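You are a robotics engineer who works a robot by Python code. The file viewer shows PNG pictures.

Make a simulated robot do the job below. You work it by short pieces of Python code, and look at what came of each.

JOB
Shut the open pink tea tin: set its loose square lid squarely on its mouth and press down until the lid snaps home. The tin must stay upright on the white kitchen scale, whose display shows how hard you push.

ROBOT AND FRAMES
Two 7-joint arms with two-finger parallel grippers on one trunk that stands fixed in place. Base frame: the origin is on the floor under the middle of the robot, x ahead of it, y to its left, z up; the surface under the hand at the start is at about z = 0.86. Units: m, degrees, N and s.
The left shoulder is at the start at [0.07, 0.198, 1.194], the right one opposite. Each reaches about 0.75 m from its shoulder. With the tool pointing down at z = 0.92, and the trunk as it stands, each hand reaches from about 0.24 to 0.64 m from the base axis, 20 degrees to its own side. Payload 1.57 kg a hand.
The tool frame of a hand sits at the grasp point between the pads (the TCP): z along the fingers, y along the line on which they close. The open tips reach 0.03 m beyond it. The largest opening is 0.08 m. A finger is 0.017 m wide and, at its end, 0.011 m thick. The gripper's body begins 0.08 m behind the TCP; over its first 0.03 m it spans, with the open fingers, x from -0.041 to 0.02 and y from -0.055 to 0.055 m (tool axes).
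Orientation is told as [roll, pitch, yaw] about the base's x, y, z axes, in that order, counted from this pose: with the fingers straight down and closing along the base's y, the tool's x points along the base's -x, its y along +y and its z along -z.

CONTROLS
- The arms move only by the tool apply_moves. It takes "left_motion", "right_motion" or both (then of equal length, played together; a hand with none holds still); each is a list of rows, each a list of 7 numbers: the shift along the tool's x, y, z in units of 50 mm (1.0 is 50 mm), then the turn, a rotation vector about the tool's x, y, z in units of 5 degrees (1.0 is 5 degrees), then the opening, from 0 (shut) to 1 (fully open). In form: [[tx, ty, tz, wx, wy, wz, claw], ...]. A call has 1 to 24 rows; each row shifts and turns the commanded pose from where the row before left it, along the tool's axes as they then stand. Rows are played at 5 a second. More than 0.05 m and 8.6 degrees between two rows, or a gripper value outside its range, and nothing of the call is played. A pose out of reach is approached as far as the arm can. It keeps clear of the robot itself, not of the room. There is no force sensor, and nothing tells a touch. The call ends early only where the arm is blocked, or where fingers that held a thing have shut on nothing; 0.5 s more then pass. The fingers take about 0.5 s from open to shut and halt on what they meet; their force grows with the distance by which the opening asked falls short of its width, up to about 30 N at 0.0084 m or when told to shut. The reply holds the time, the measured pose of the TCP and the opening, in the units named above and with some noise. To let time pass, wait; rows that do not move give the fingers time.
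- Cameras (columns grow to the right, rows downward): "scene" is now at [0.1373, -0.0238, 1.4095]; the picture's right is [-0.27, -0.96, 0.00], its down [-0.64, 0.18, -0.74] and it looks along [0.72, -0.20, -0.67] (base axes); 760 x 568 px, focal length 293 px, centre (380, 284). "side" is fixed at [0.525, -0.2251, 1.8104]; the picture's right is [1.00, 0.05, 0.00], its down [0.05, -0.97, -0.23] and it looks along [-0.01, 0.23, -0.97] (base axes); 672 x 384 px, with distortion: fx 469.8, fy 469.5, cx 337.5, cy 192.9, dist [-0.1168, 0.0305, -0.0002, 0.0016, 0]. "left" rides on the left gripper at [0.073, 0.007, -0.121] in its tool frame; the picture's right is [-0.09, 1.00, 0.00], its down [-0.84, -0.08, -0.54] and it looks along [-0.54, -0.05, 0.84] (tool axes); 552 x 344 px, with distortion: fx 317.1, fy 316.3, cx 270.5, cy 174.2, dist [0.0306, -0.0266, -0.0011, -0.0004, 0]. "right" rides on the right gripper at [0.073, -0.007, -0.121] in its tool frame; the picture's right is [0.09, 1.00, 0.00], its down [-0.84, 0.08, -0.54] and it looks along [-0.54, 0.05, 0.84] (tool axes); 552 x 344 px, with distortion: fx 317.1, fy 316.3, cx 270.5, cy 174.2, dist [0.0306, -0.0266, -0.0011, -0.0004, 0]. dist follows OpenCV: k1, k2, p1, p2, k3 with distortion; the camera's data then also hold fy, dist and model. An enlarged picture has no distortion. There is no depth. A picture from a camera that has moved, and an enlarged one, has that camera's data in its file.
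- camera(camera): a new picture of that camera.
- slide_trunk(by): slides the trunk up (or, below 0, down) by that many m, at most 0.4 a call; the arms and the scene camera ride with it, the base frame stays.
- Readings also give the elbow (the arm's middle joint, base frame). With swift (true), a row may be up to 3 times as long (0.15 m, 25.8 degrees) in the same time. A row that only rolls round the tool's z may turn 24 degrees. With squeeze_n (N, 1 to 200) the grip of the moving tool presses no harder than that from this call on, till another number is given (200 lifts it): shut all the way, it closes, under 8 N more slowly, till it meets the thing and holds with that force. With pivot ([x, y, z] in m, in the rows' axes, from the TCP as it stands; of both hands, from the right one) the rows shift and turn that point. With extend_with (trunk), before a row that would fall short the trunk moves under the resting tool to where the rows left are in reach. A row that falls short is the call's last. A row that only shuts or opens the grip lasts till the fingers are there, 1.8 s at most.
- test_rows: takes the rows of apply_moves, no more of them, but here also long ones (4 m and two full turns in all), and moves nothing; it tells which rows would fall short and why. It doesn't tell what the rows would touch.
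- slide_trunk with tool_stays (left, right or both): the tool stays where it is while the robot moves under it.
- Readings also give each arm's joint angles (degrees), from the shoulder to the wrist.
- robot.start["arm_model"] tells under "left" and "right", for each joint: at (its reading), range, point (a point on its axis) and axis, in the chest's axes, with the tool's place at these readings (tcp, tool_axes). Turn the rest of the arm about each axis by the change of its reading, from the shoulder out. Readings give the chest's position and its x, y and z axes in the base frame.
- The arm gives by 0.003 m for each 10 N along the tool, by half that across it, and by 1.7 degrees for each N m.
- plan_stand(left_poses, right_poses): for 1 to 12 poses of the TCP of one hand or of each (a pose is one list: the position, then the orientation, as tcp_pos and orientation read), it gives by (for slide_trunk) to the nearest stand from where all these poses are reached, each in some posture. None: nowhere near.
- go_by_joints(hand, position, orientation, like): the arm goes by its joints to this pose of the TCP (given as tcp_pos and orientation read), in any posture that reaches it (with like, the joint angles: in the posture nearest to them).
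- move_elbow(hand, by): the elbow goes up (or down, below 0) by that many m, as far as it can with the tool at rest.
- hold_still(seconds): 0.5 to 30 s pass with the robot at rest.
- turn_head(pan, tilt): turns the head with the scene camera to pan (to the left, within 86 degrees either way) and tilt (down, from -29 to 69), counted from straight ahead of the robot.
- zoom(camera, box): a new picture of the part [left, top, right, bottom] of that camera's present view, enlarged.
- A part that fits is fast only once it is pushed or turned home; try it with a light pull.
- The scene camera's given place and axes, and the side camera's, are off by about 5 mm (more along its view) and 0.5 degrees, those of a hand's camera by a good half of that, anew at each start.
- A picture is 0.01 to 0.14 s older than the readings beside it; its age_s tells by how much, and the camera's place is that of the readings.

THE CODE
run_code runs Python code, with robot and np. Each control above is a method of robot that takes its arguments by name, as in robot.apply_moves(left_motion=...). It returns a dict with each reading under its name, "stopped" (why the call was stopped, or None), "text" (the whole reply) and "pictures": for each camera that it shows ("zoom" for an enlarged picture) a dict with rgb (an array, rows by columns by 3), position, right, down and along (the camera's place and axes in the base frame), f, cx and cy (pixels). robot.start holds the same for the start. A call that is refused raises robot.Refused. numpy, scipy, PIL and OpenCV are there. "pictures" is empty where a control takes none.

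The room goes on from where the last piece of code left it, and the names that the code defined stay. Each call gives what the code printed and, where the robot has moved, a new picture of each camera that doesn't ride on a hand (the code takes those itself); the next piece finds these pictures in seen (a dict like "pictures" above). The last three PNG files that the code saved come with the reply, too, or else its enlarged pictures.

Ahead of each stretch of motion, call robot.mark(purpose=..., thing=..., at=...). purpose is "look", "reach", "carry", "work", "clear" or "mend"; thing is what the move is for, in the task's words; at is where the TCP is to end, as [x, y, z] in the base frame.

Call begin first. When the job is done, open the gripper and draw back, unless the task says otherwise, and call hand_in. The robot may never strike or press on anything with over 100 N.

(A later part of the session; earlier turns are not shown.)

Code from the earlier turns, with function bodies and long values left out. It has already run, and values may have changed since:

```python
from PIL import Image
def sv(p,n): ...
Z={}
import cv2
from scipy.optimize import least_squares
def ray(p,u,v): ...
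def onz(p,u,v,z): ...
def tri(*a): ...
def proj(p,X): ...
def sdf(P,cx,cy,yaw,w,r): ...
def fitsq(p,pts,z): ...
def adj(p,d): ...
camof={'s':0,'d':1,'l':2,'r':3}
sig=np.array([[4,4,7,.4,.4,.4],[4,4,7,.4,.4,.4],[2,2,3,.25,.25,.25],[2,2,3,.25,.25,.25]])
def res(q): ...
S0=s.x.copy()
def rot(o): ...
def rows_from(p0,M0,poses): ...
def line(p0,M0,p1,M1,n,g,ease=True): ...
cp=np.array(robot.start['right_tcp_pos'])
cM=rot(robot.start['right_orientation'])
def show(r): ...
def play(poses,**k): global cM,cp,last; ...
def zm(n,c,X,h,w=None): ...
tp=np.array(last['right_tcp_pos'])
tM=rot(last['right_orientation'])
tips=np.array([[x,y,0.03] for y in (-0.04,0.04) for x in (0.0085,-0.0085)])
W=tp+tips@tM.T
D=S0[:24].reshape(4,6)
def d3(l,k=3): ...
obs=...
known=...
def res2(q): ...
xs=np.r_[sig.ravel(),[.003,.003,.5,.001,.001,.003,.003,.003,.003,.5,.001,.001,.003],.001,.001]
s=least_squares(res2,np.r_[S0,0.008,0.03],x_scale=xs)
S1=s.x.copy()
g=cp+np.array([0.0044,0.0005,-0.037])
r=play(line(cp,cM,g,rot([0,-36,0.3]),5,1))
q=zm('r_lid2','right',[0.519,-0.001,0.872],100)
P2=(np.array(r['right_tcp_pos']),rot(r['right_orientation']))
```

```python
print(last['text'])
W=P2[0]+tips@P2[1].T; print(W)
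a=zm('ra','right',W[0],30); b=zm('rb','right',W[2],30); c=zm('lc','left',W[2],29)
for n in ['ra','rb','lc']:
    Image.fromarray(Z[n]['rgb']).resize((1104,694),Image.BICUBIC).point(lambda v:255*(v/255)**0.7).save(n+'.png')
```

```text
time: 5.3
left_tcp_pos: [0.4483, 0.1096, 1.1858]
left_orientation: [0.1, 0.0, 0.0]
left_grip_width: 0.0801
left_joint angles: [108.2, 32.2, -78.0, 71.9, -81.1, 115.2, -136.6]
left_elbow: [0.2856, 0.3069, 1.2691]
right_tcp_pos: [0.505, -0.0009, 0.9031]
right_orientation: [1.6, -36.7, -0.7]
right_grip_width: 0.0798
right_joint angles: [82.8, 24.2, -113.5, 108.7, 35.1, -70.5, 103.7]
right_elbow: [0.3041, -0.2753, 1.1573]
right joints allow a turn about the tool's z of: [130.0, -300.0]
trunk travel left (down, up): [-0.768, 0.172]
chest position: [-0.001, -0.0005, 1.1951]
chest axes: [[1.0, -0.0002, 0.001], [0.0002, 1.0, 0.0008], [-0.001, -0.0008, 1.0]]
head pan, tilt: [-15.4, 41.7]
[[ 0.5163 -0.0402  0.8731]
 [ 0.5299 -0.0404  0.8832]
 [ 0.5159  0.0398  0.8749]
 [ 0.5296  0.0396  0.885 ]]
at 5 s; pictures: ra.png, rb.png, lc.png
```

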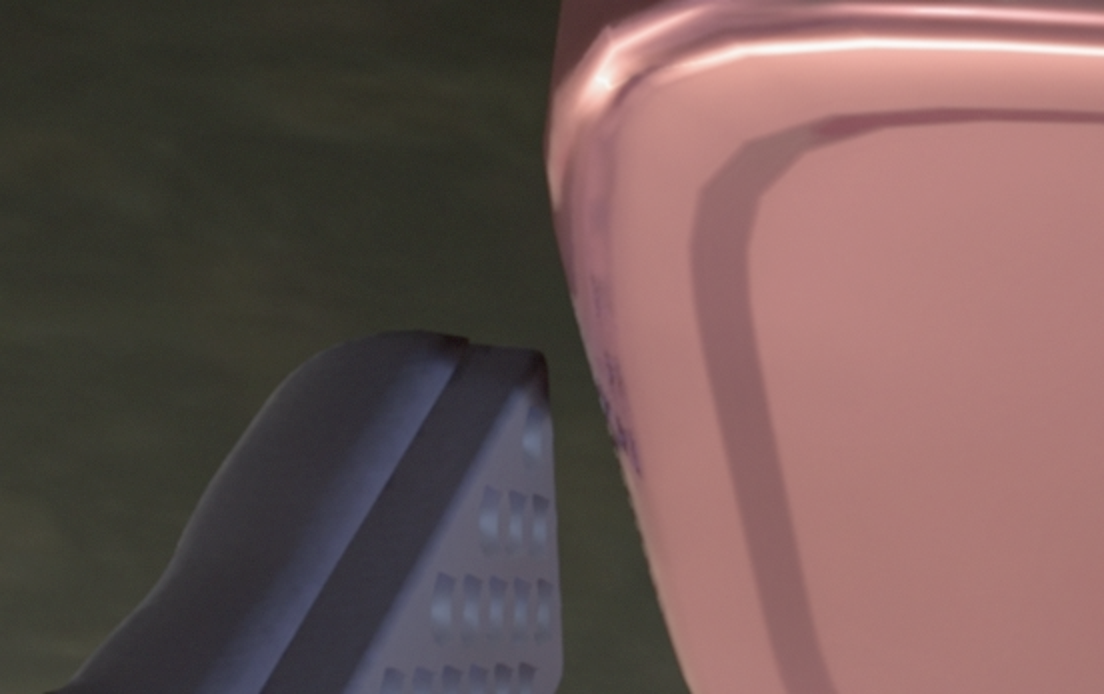

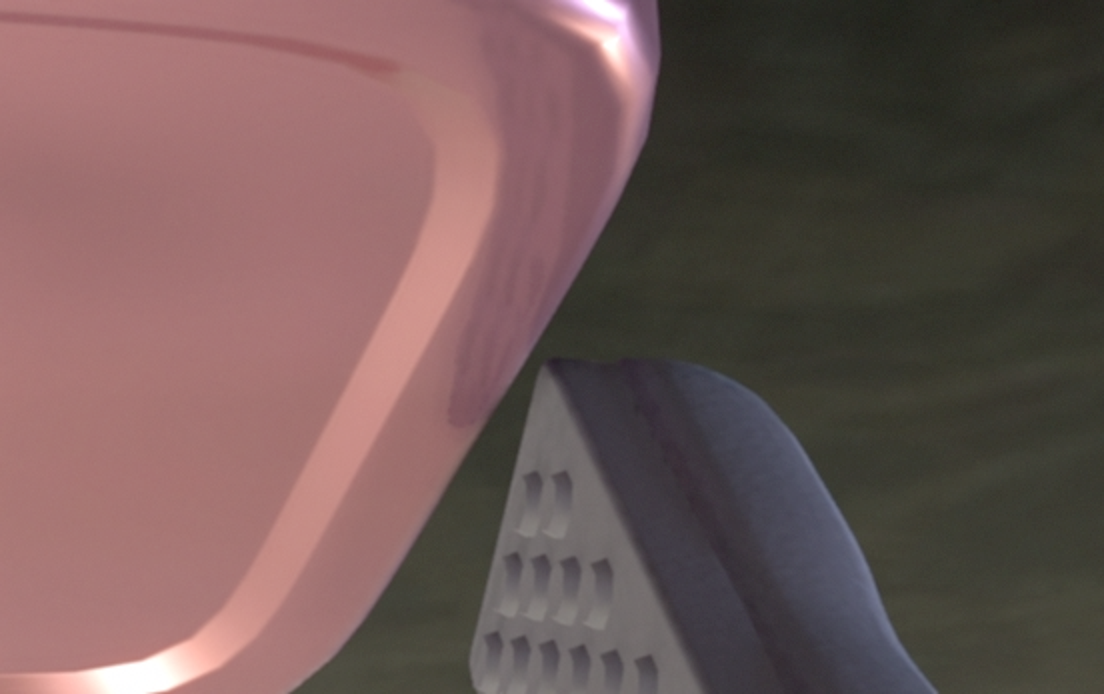

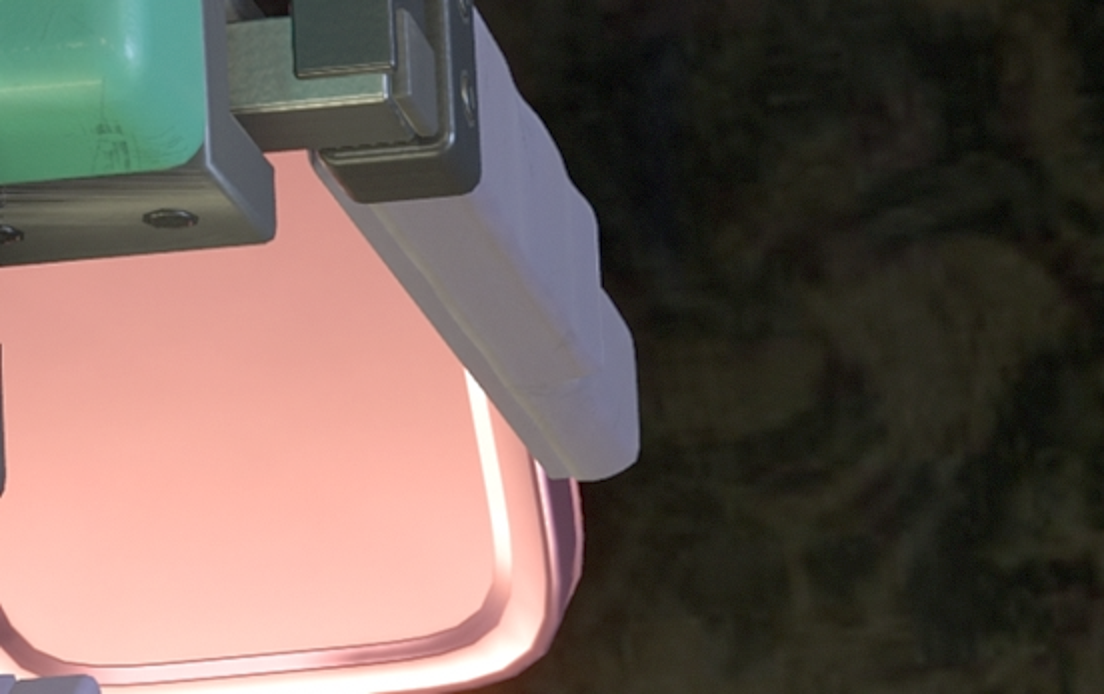

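```python
for n in ['r_lid2','ra','rb']: print(n,{k:v for k,v in Z[n].items() if k!='rgb'})
A=Z['d_lid1']['rgb'];B=Z['d_lid2']['rgb']; print(Z['d_lid1']['cx'],Z['d_lid2']['cx'],Z['d_lid1']['cy'],Z['d_lid2']['cy'])
g1=cv2.cvtColor(A,cv2.COLOR_RGB2GRAY);g2=cv2.cvtColor(B,cv2.COLOR_RGB2GRAY)
Image.fromarray(np.dstack([g1,g2,g2])[60:350,220:500]).resize((1120,1160),Image.BICUBIC).save('cmp.png')
Image.fromarray(Z['r_lid2']['rgb']).resize((1656,1041),Image.BICUBIC).point(lambda v:255*(v/255)**0.7).save('big.png')
p=robot.camera(camera='right')['pictures']['right']; Image.fromarray(p['rgb']).resize((1104,688),Image.BICUBIC).save('rfull.png')
```

```text
r_lid2 {'position': array([ 0.3752, -0.0083,  0.9561]), 'right': array([-0.0773,  0.9964, -0.0346]), 'down': array([0.3473, 0.0594, 0.9358]), 'along': array([ 0.9346,  0.0604, -0.3507]), 'f': 548.6, 'cx': 279.1, 'cy': 268.0, 'age_s': 0.03, 'tcp': array([0, 0, 0]), 'ori': None}
ra {'position': array([ 0.3752, -0.0083,  0.9561]), 'right': array([-0.0773,  0.9964, -0.0346]), 'down': array([0.3473, 0.0594, 0.9358]), 'along': array([ 0.9346,  0.0604, -0.3507]), 'f': 1814.6, 'cx': 731.5, 'cy': 522.6, 'age_s': 0.03, 'tcp': array([0, 0, 0]), 'ori': None}
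rb {'position': array([ 0.3752, -0.0083,  0.9561]), 'right': array([-0.0773,  0.9964, -0.0346]), 'down': array([0.3473, 0.0594, 0.9358]), 'along': array([ 0.9346,  0.0604, -0.3507]), 'f': 1811.5, 'cx': -162.3, 'cy': 448.2, 'age_s': 0.03, 'tcp': array([0, 0, 0]), 'ori': None}
327.7 327.7 202.5 202.5
at 5 s; pictures: cmp.png, big.png, rfull.png
```

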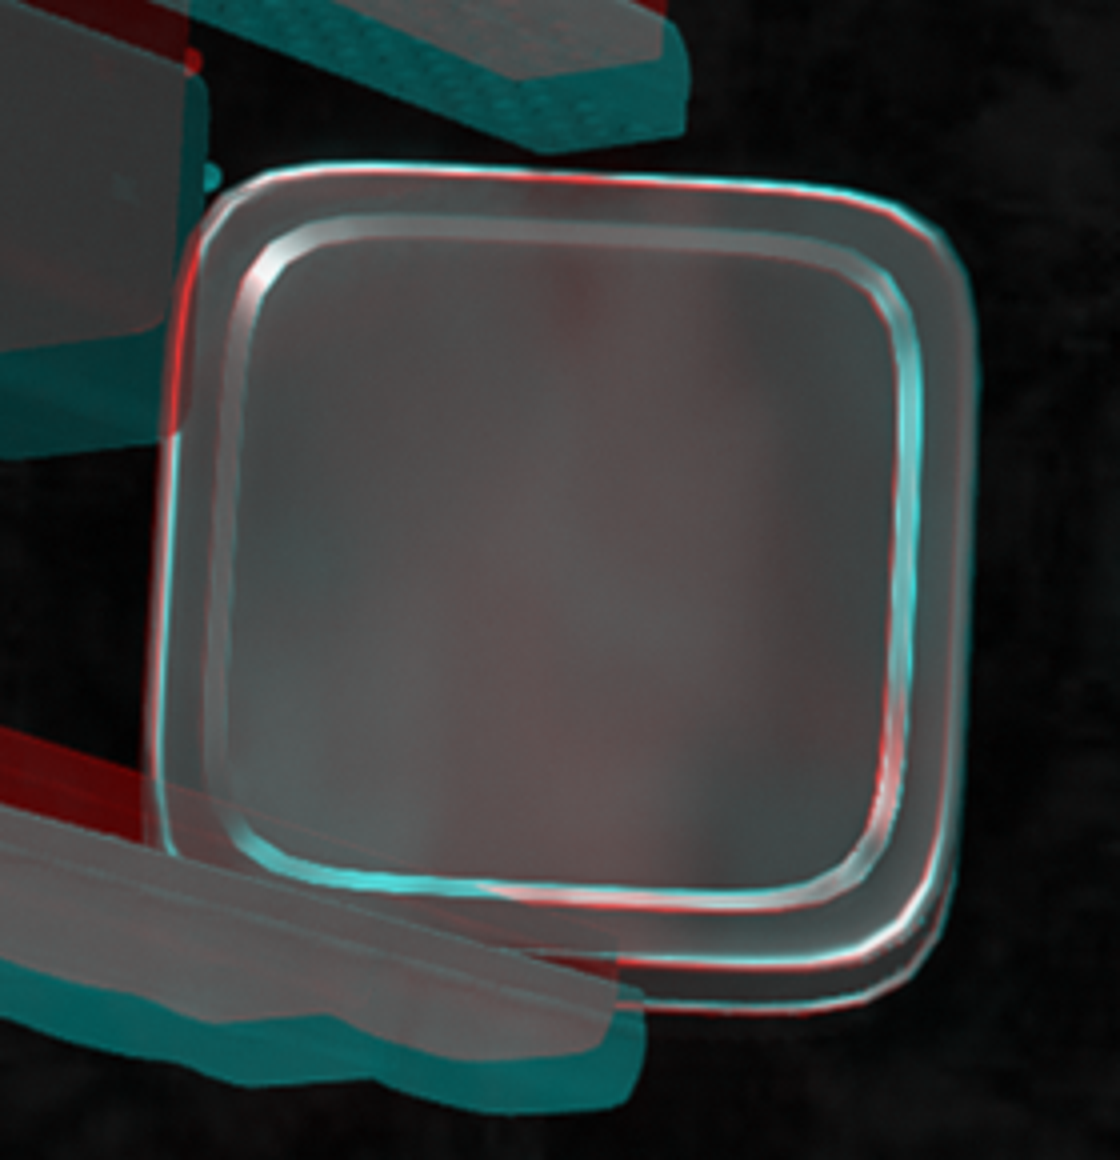

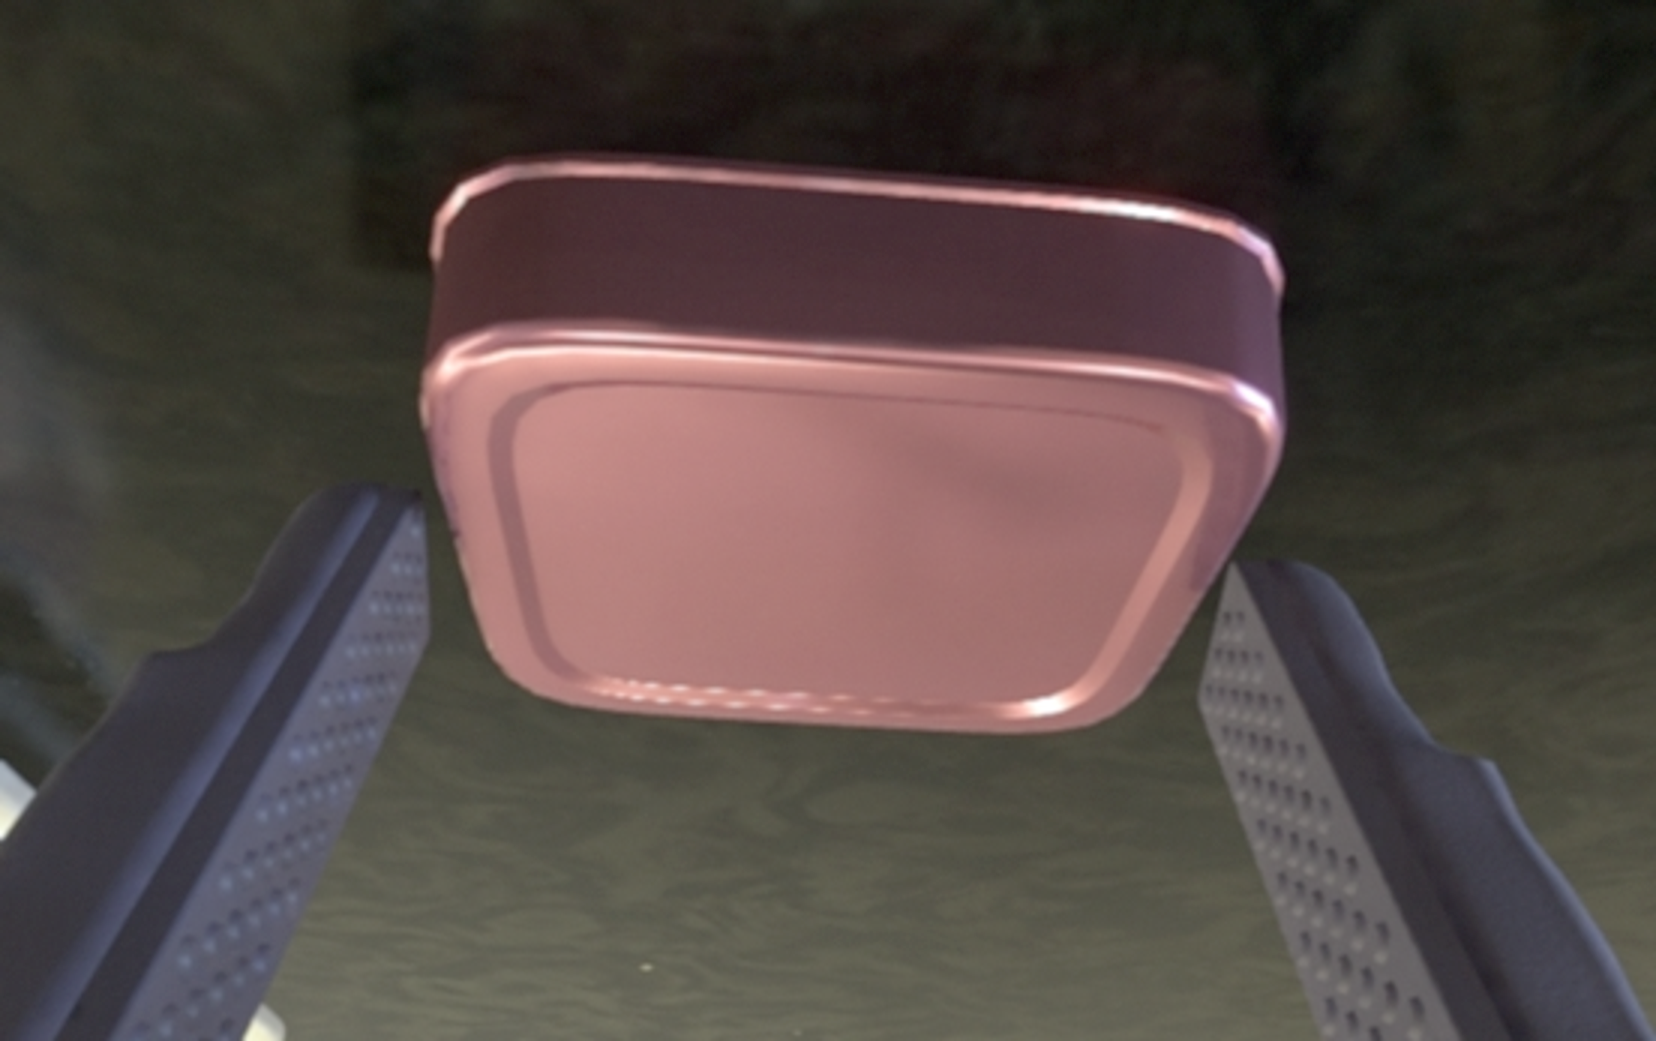

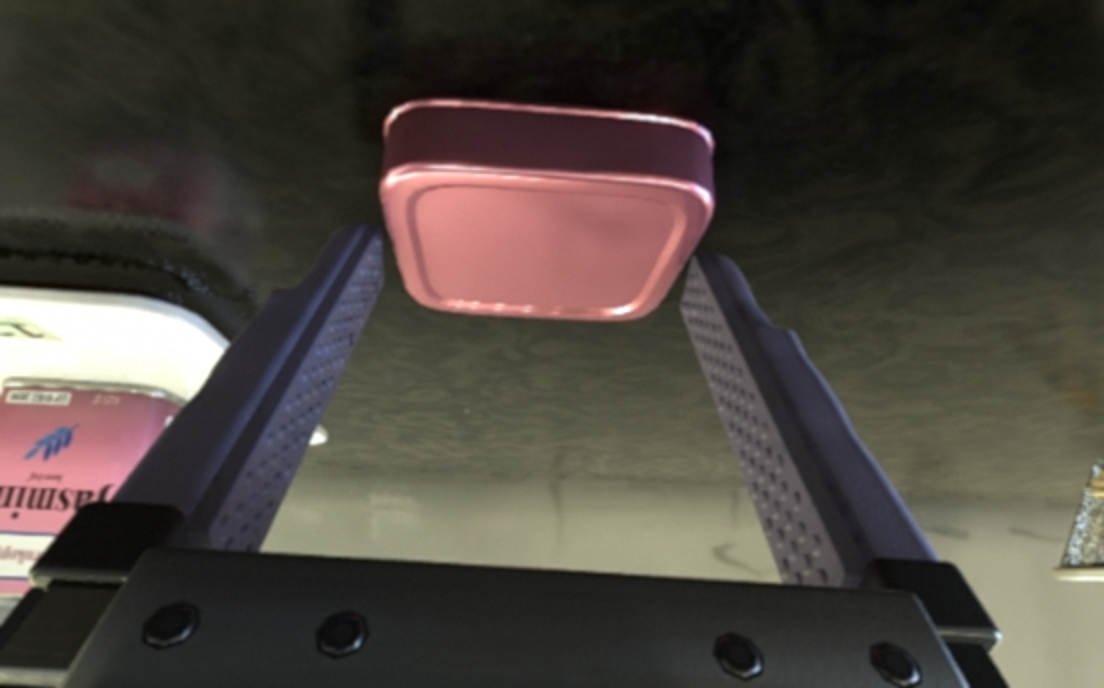

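```python
D=S1[:24].reshape(4,6)
def fitlid(n,top,bot,w=None):
    p=adj(Z[n],D[3])
    def f(q):
        return np.r_[sdf(np.array([onz(p,u,v,q[3]) for u,v in top]),q[0],q[1],q[2],0.0748,0.0126),sdf(np.array([onz(p,u,v,q[3]-0.0173) for u,v in bot]),q[0],q[1],q[2],0.0748,0.0126)]*1000
    s=least_squares(f,[0.519,0,0,0.878],x_scale=[.001,.001,1,.001]); return s.x,s.fun.round(1)
print(fitlid('r_lid2',d3([(422,410),(440,490),(465,580),(490,660),(540,697),(620,713),(820,725),(1040,733),(1110,715),(1145,688),(1200,598),(1270,475),(1240,380),(1150,358),(840,336),(540,322),(470,336)]),d3([(445,205),(490,168),(580,154),(860,172),(1130,197),(1230,220),(1272,250)])))
print(fitlid('r_lid1',obs[-2][2],obs[-1][2]))
def tipfit(n,uv):
    p=adj(Z[n],D[3]); 
    T=np.array([[x,y,0.0298] for y in (-0.04,0.04) for x in (0.008,-0.008)])
    M=camM(Z[n])
    s=least_squares(lambda q:(proj(p,q+T@M.T)-np.array(uv)).ravel(),[0.5,0,0.9]); return s.x,s.x+T@M.T
C0=np.array([Z['r_lid1'][k] for k in ['right','down','along']]).T; TC=tM.T@C0
def camM(p): return np.array([p[k] for k in ['right','down','along']]).T@TC.T
print(tipfit('r_lid1',d3([(447,559),(456,690),(1187,624),(1155,753)])))
print(tipfit('r_lid2',d3([(421,490),(430,636),(1234,562),(1198,702)])))
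```

```text
(array([0.5189, 0.0007, 0.4993, 0.8774]), array([-0.7, -0.2,  0.1,  0.1,  0.3,  0.9,  1. , -0.1, -1.1, -0.3, -0. , -0.2,  0.6,  1.3,  1.4,  0.5, -0.2, -0.4, -0.7, -0.3,  0. , -0.5, -0.7,
        0.3]))
(array([ 0.5193, -0.0006,  0.6144,  0.8778]), array([-0.6,  0. ,  0.4, -0.3,  0.4,  0.5,  0.1, -0.4, -0.4, -0.6,  0.2,  0.4,  0.5,  0.3, -0.3,  0. , -0.5, -0.1,  0.1, -0.3, -0. ,  0.7]))
(array([ 0.5009, -0.0014,  0.931 ]), array([[ 0.5118, -0.0414,  0.9022],
       [ 0.5248, -0.0414,  0.9115],
       [ 0.5117,  0.0386,  0.9021],
       [ 0.5247,  0.0386,  0.9114]]))
(array([ 0.5029, -0.0005,  0.9033]), array([[ 0.5143, -0.0399,  0.8738],
       [ 0.5271, -0.04  ,  0.8833],
       [ 0.5141,  0.0401,  0.8754],
       [ 0.527 ,  0.0399,  0.885 ]]))
at 5 s; pictures: none, as the robot has not moved
```

```python
robot.mark(purpose='mend',thing='square lid',at=[0.506,0.0,0.91])
r=play(line(cp,cM,cp+np.array([0,0.0008,0.017]),rot([0,-36,0.4]),4,1))
q=zm('r_lid3','right',[0.519,-0.001,0.875],80); print(q['position'],q['along'])
Image.fromarray(q['rgb']).resize((1656,1041),Image.BICUBIC).point(lambda v:255*(v/255)**0.7).save('r_lid3.png')
zm('d_lid3','side',[0.518,-0.002,0.885],35);
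```

```text
{'stopped': None, 'time': 6.4, 'right_tcp_pos': [0.5073, -0.0004, 0.9088], 'right_orientation': [0.1, -36.0, 0.2], 'right_grip_width': 0.0798, 'right_joint angles': [83.8, 24.1, -112.6, 109.6, 37.2, -72.3, 102.4], 'chest position': [0.0039, -0.0006, 1.1934]}
[ 0.3767 -0.0062  0.9637] [ 0.9304  0.0554 -0.3624]
at 6 s; pictures: scene, side, r_lid3.png, d_lid3.png
```

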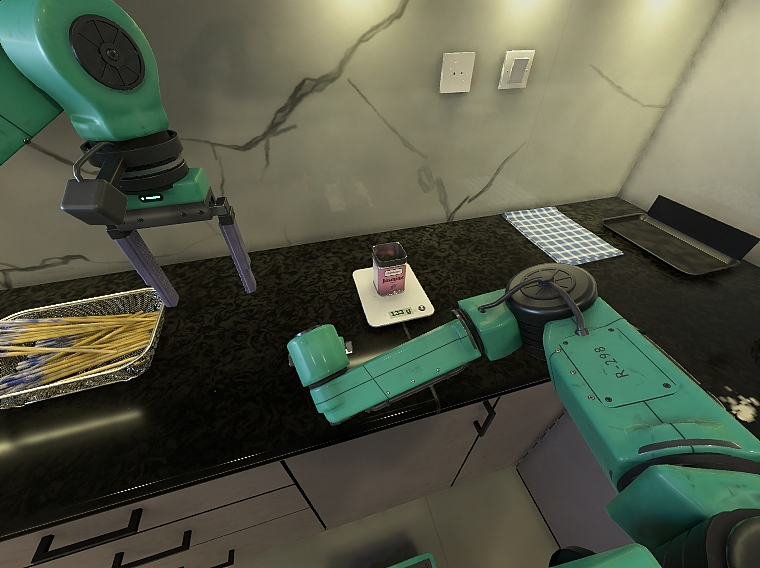

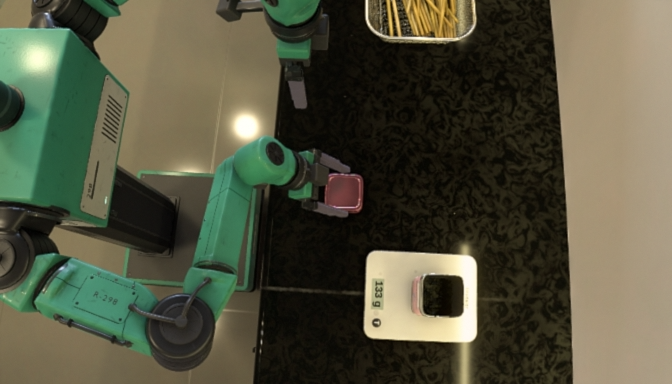

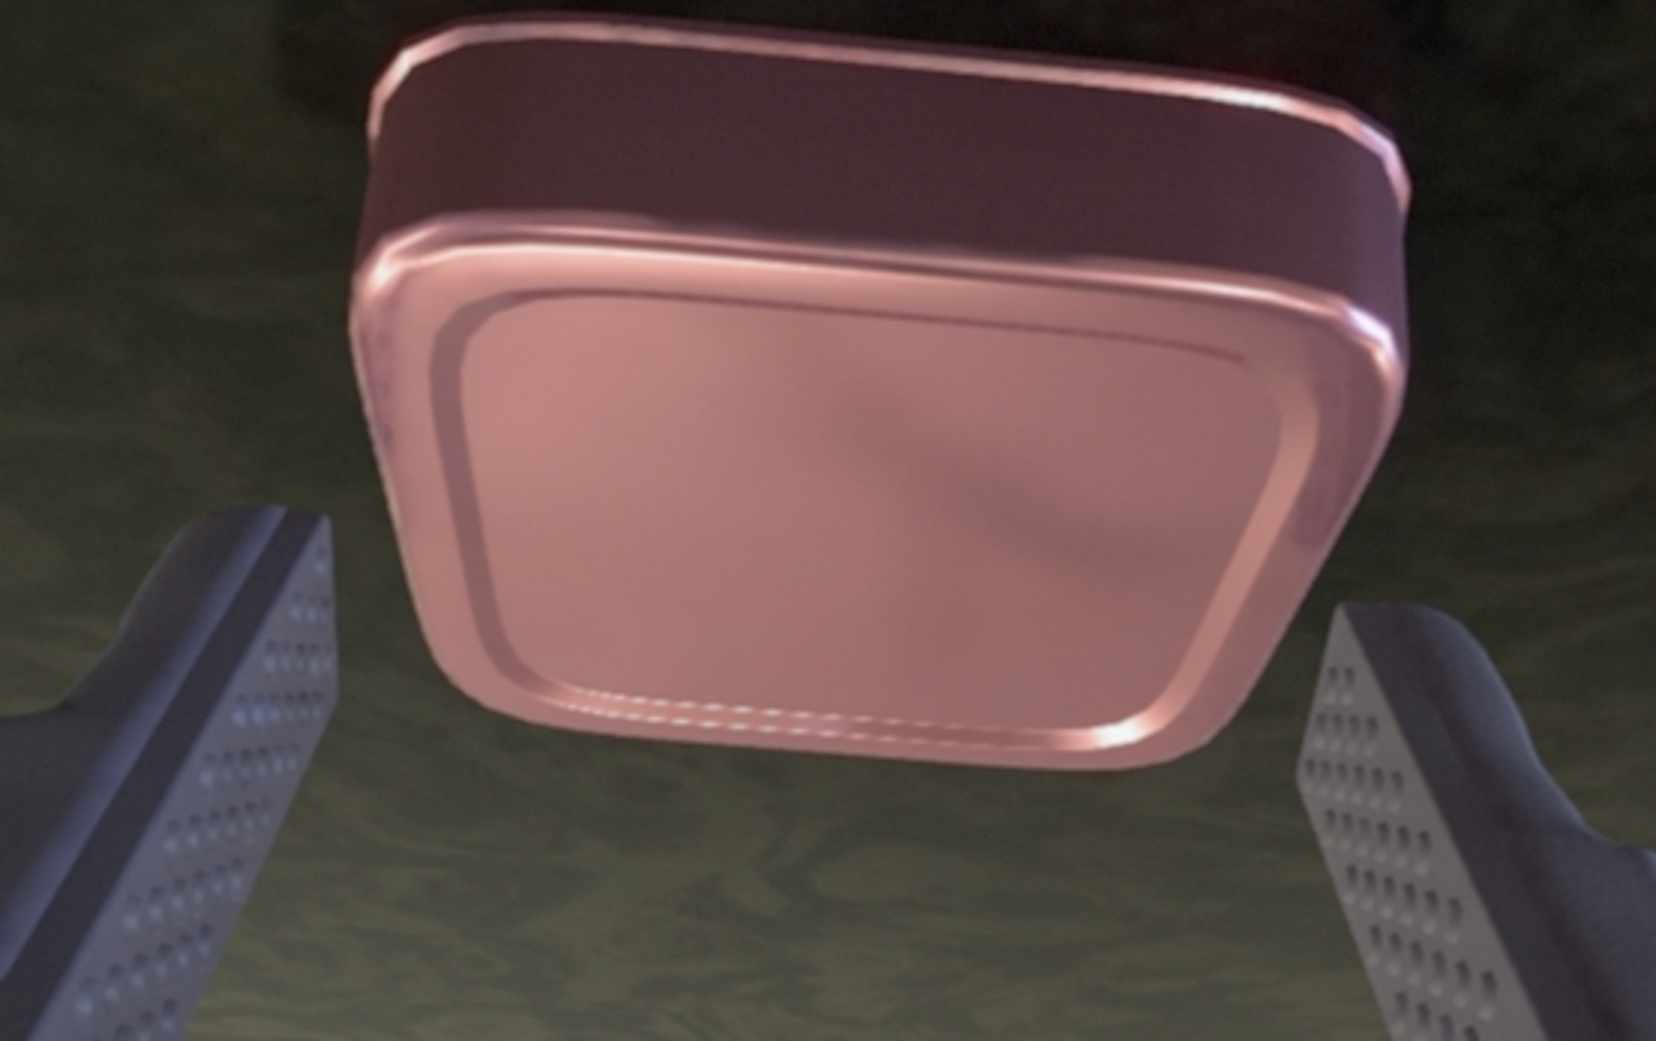

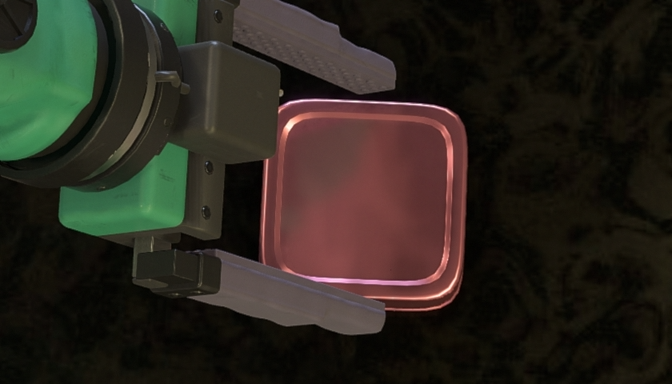

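```python
r=play([(cp+[0,0.0001,0.0015],cM,1),(cp+[0.0005,0.0012,0.0015],cM,1)])
q=zm('r_lid4','right',[0.519,-0.001,0.875],80); print(q['position'],q['along'])
Image.fromarray(q['rgb']).resize((1656,1041),Image.BICUBIC).point(lambda v:255*(v/255)**0.7).save('r_lid4.png')
```

```text
{'stopped': None, 'time': 7.9, 'right_tcp_pos': [0.5064, 0.0016, 0.9102], 'right_orientation': [-0.1, -35.9, 0.2], 'right_grip_width': 0.0798, 'right_joint angles': [83.8, 23.7, -112.3, 109.6, 37.4, -72.7, 102.4], 'chest position': [0.0043, -0.0006, 1.1935]}
[ 0.3776 -0.0055  0.9648] [ 0.9298  0.0542 -0.364 ]
at 8 s; pictures: scene, side, r_lid4.png
```

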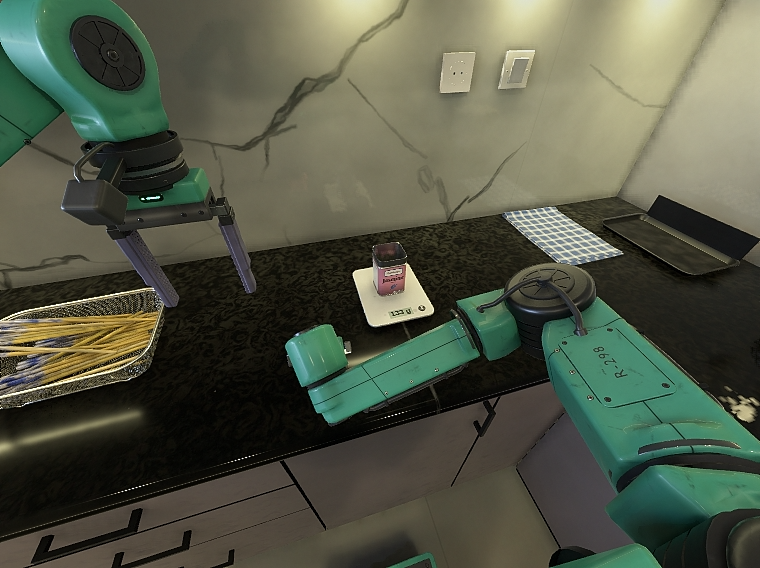

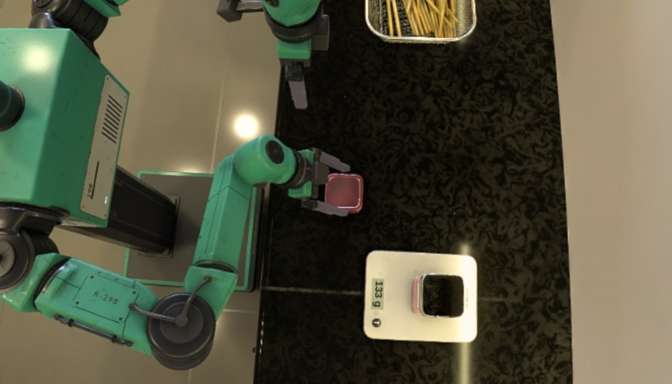

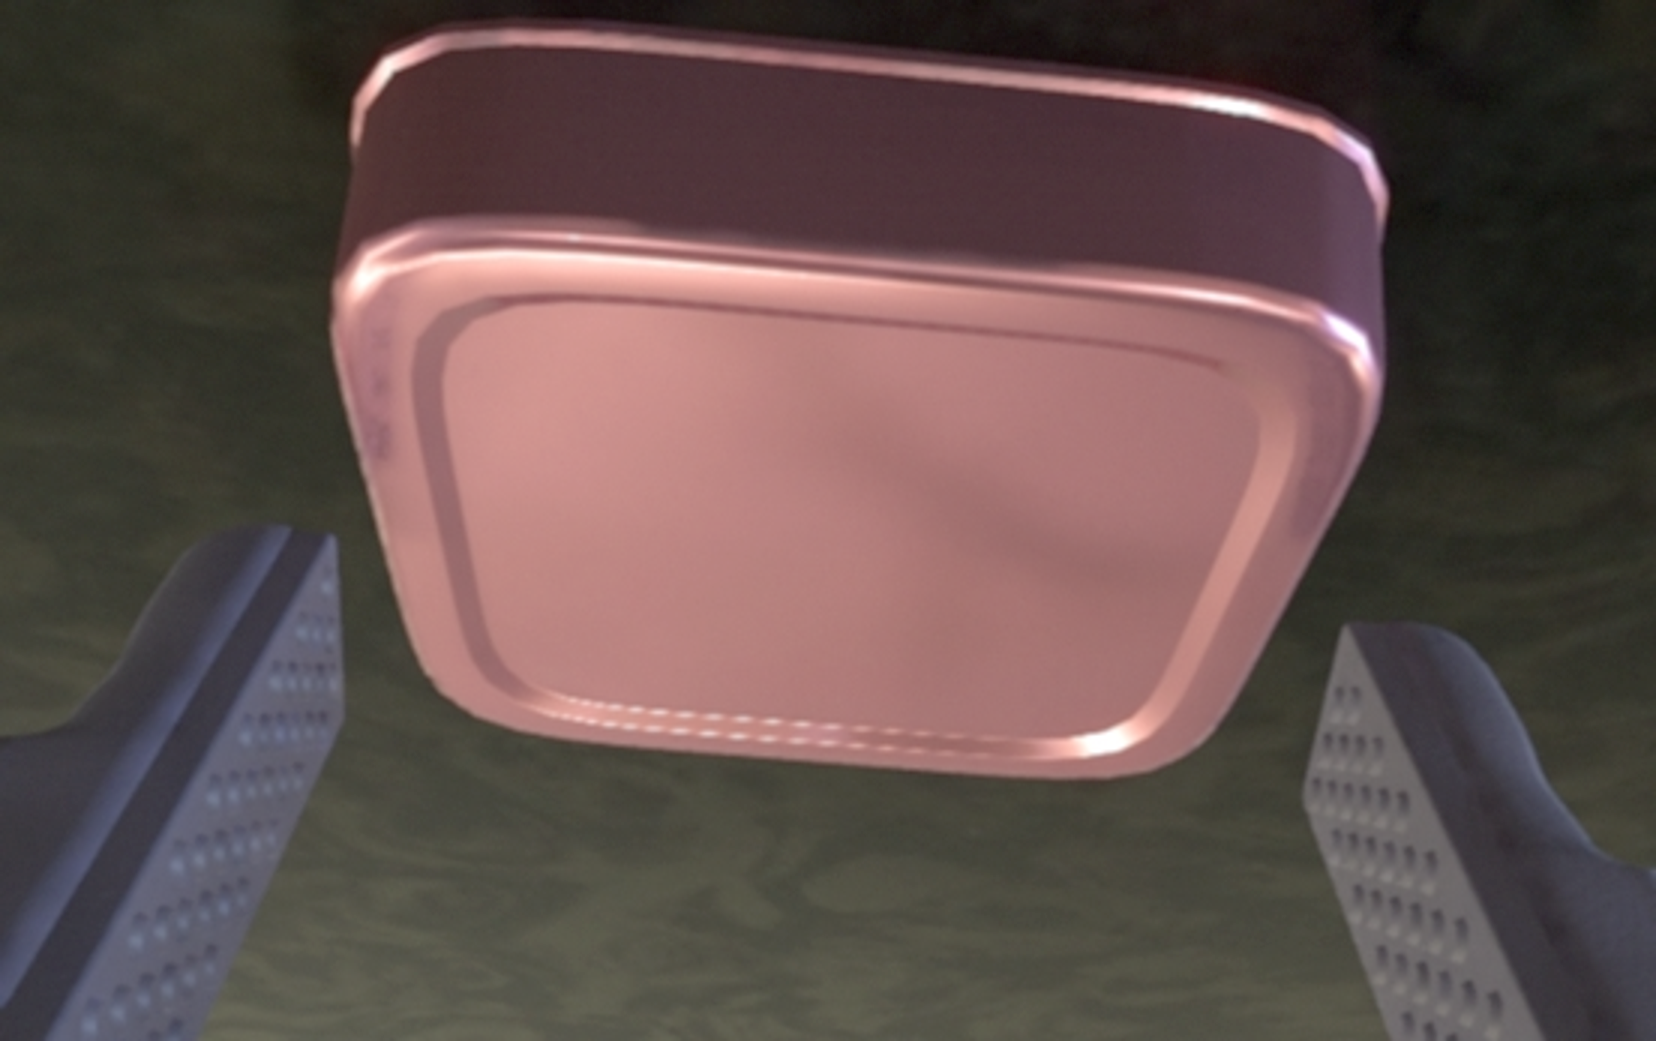

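```python
robot.mark(purpose='reach',thing='square lid',at=[0.507,0.001,0.893])
r=play(line(cp,cM,cp+[0.0005,-0.0001,-0.010],cM,4,1))
if r['right_tcp_pos'][2]<0.902 and abs(r['right_orientation'][0])<0.4:
    r=play(line(cp,cM,cp+[0.0005,0,-0.007],cM,2,1))
q=zm('r_lid5','right',[0.519,-0.001,0.872],85); print(q['position'],q['along'])
Image.fromarray(q['rgb']).resize((1656,1041),Image.BICUBIC).point(lambda v:255*(v/255)**0.7).save('r_lid5.png')
zm('d_lid5','side',[0.518,-0.002,0.885],35);
```

```text
{'stopped': None, 'time': 9.0, 'right_tcp_pos': [0.5076, 0.0003, 0.904], 'right_orientation': [0.0, -36.4, 0.1], 'right_grip_width': 0.0798, 'right_joint angles': [82.8, 23.4, -112.8, 108.4, 36.1, -72.0, 102.7], 'chest position': [0.0017, -0.0006, 1.1942]}
[ 0.3782 -0.0052  0.9584] [ 0.9327  0.0521 -0.3571]
at 9 s; pictures: scene, side, r_lid5.png, d_lid5.png
```

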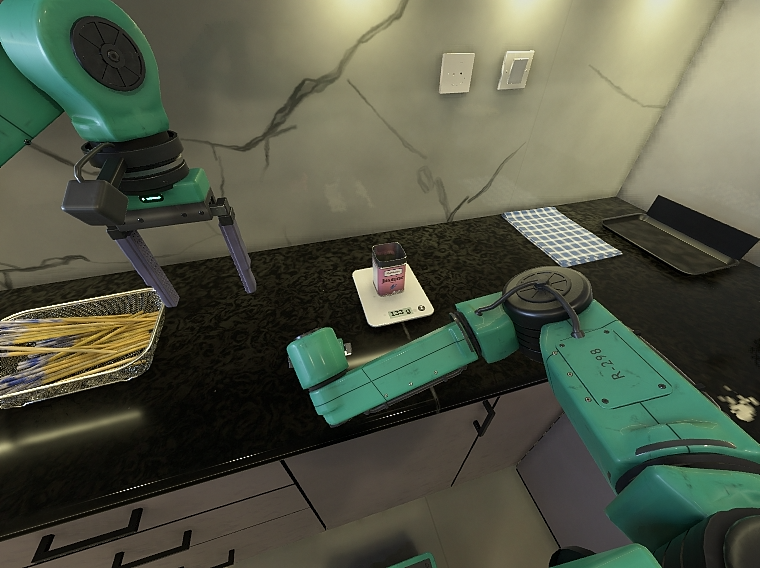

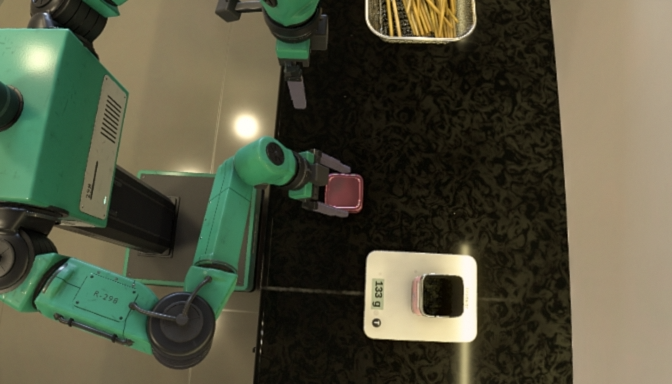

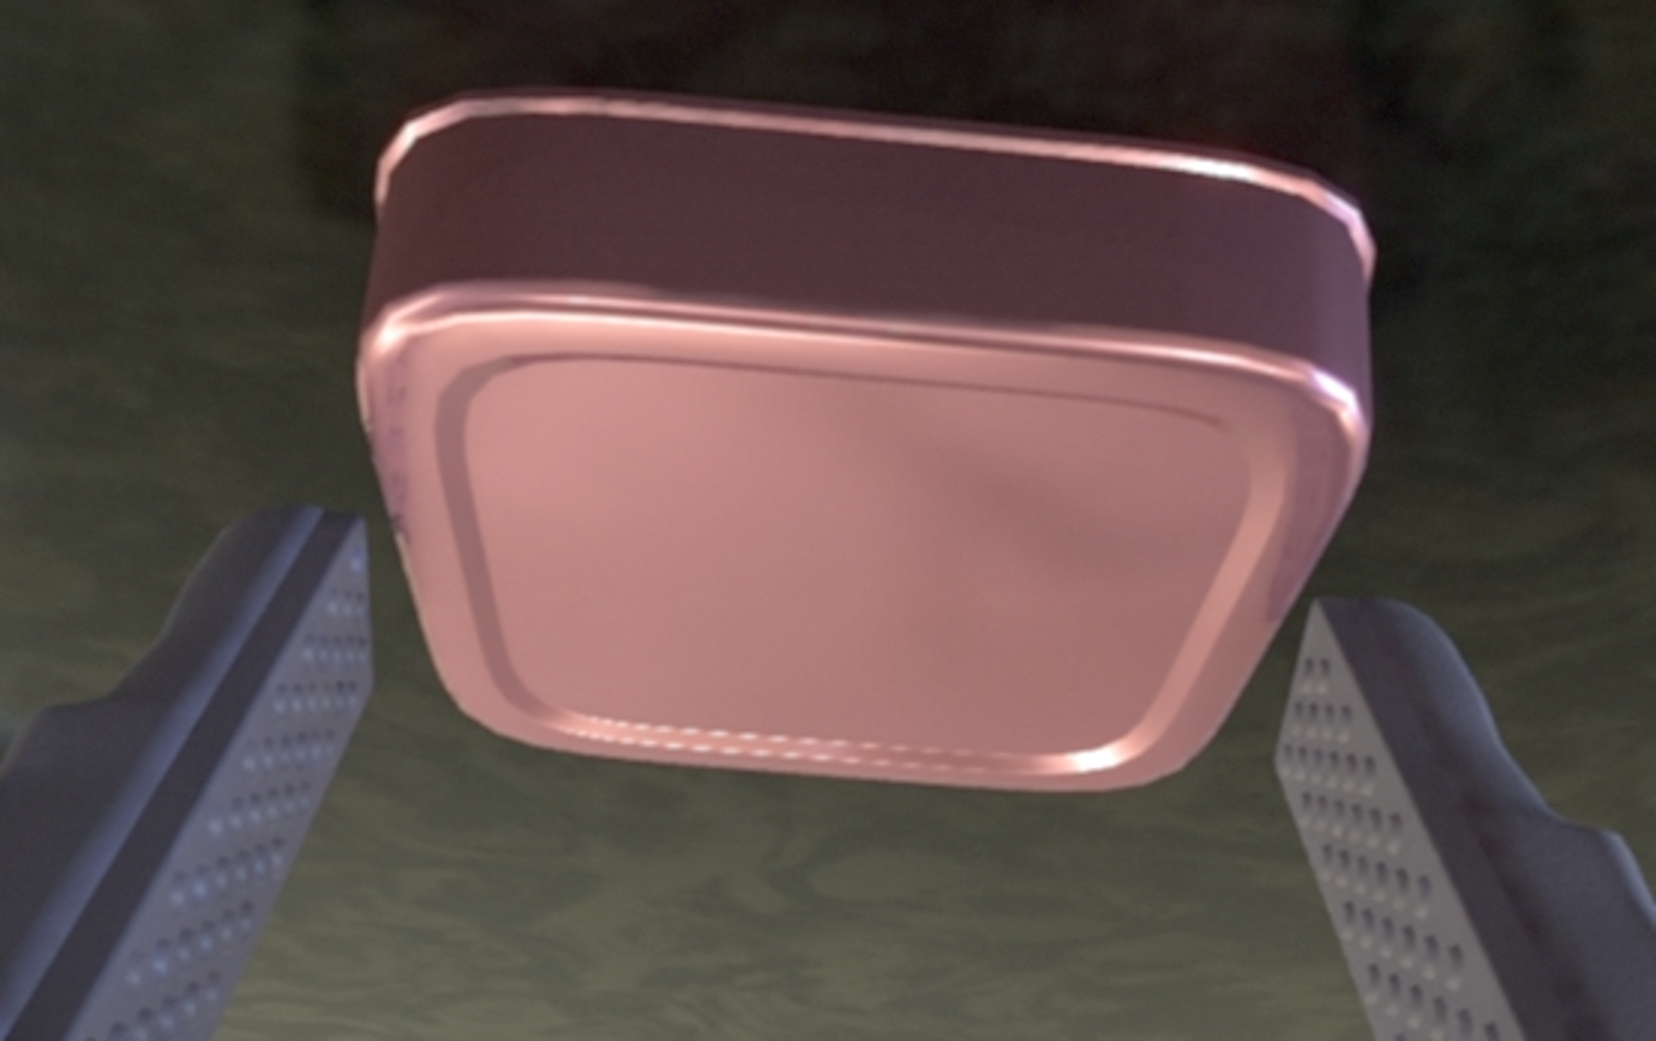

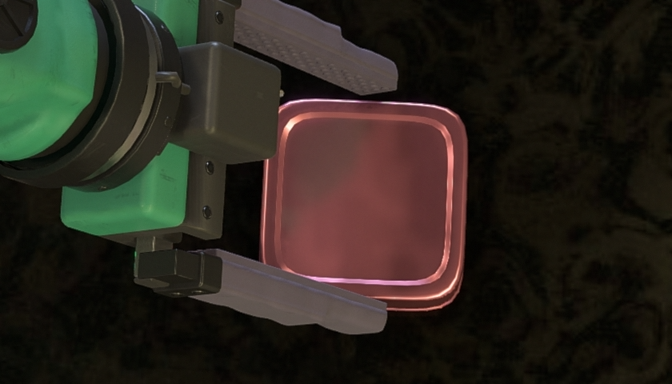

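```python
robot.mark(purpose='reach',thing='square lid',at=[0.507,0.001,0.904])
c1=cp+[0,0,0.003]
r=play([(c1,cM,1),(c1,cM,0.84)],squeeze_n=12)
q=zm('r_lid6','right',[0.519,-0.001,0.872],85); print(q['position'],q['along'],q['right'])
for n in ['r_lid4','r_lid5']: print(Z[n]['right'])
Image.fromarray(q['rgb']).resize((1656,1041),Image.BICUBIC).point(lambda v:255*(v/255)**0.7).save('r_lid6.png')
zm('d_lid6','side',[0.518,-0.002,0.885],35);
```

```text
{'stopped': None, 'time': 9.7, 'right_tcp_pos': [0.508, 0.0012, 0.9049], 'right_orientation': [0.0, -35.9, 0.2], 'right_grip_width': 0.0773, 'right_joint angles': [82.9, 23.4, -112.5, 108.6, 36.7, -72.3, 102.4], 'chest position': [0.0035, -0.0002, 1.1932]}
[ 0.3795 -0.0046  0.9588] [ 0.9301  0.0527 -0.3635] [-0.0777  0.9955 -0.0543]
[-0.0784  0.9955 -0.0521]
[-0.0765  0.9956 -0.0545]
at 10 s; pictures: scene, side, r_lid6.png, d_lid6.png
```

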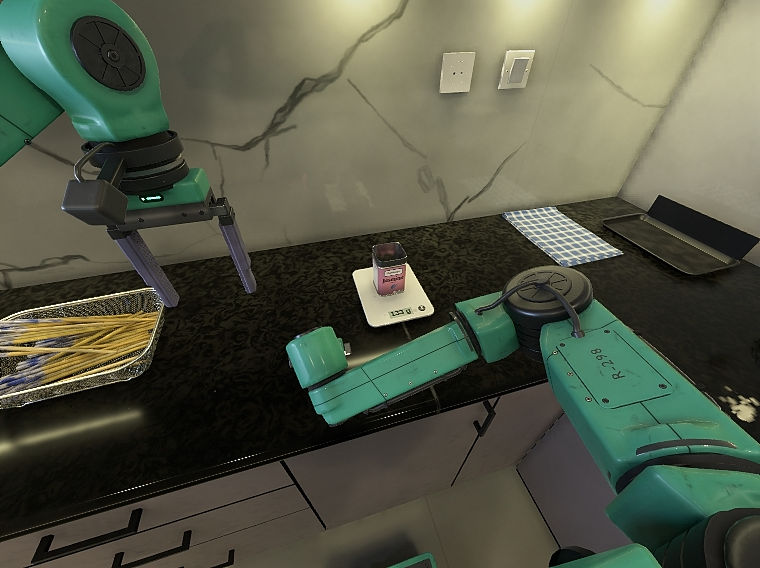

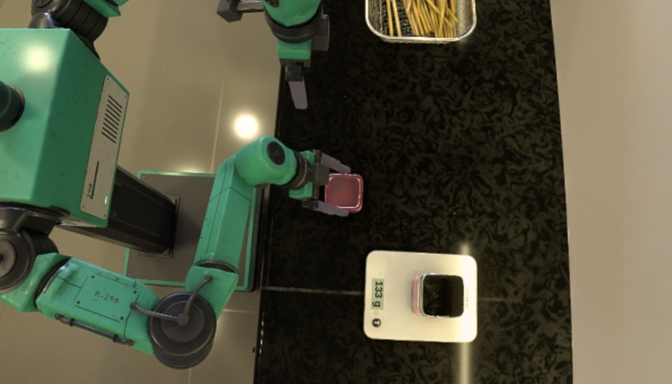

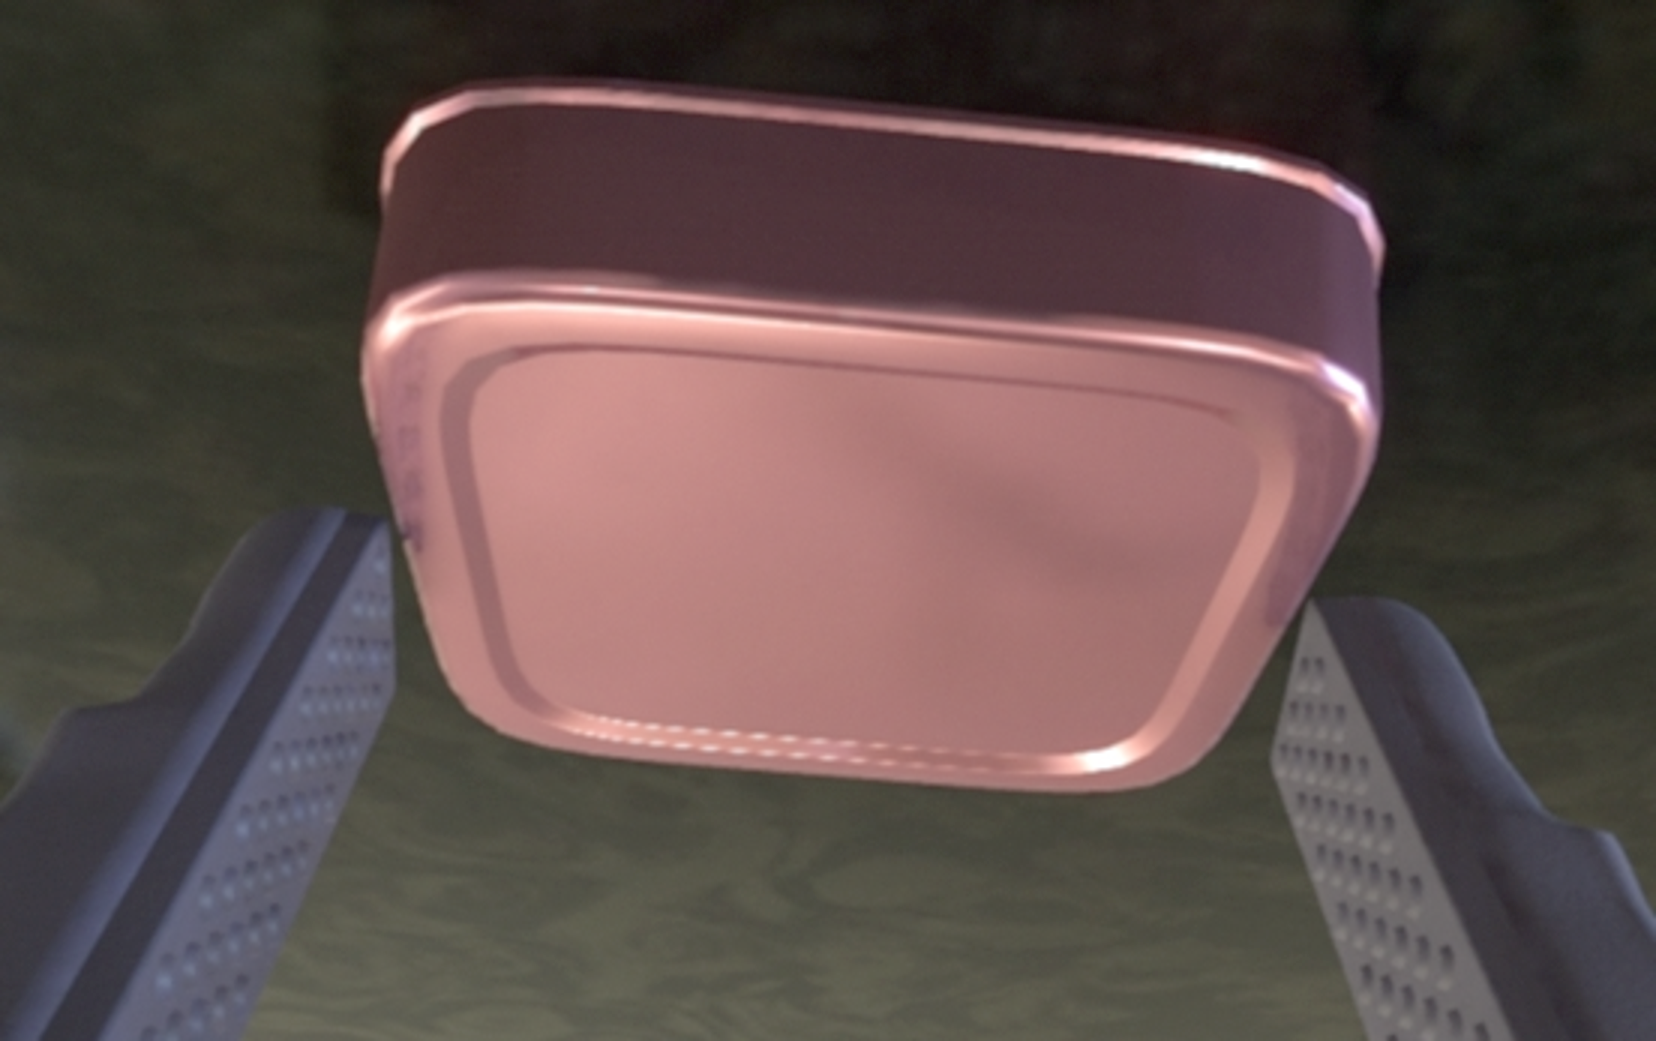

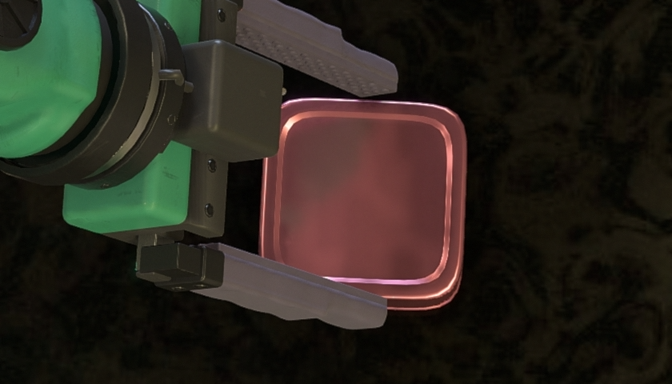

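```python
q=zm('r_lid7','right',[0.519,-0.001,0.872],85); print(q['position'],q['along'],q['right'])
Image.fromarray(q['rgb']).resize((1656,1041),Image.BICUBIC).point(lambda v:255*(v/255)**0.7).save('r_lid7.png')
zm('d_lid7','side',[0.518,-0.002,0.885],35); print(last['text'])
```

```text
[ 0.3795 -0.0046  0.9588] [ 0.9301  0.0527 -0.3635] [-0.0777  0.9955 -0.0543]
time: 9.7
left_tcp_pos: [0.45, 0.1122, 1.1848]
left_orientation: [0.0, 0.1, 0.0]
left_grip_width: 0.0801
left_joint angles: [108.3, 32.4, -77.9, 72.4, -81.0, 115.3, -136.3]
left_elbow: [0.2835, 0.3086, 1.2709]
right_tcp_pos: [0.508, 0.0012, 0.9049]
right_orientation: [0.0, -35.9, 0.2]
right_grip_width: 0.0773
right_joint angles: [82.9, 23.4, -112.5, 108.6, 36.7, -72.3, 102.4]
right_elbow: [0.3044, -0.2742, 1.156]
right joints allow a turn about the tool's z of: [130.0, -300.0]
trunk travel left (down, up): [-0.768, 0.172]
chest position: [0.0035, -0.0002, 1.1932]
chest axes: [[1.0, 0.0, -0.0029], [0.0, 1.0, -0.0002], [0.0029, 0.0002, 1.0]]
head pan, tilt: [-15.4, 41.7]
at 10 s; pictures: r_lid7.png, d_lid7.png
```

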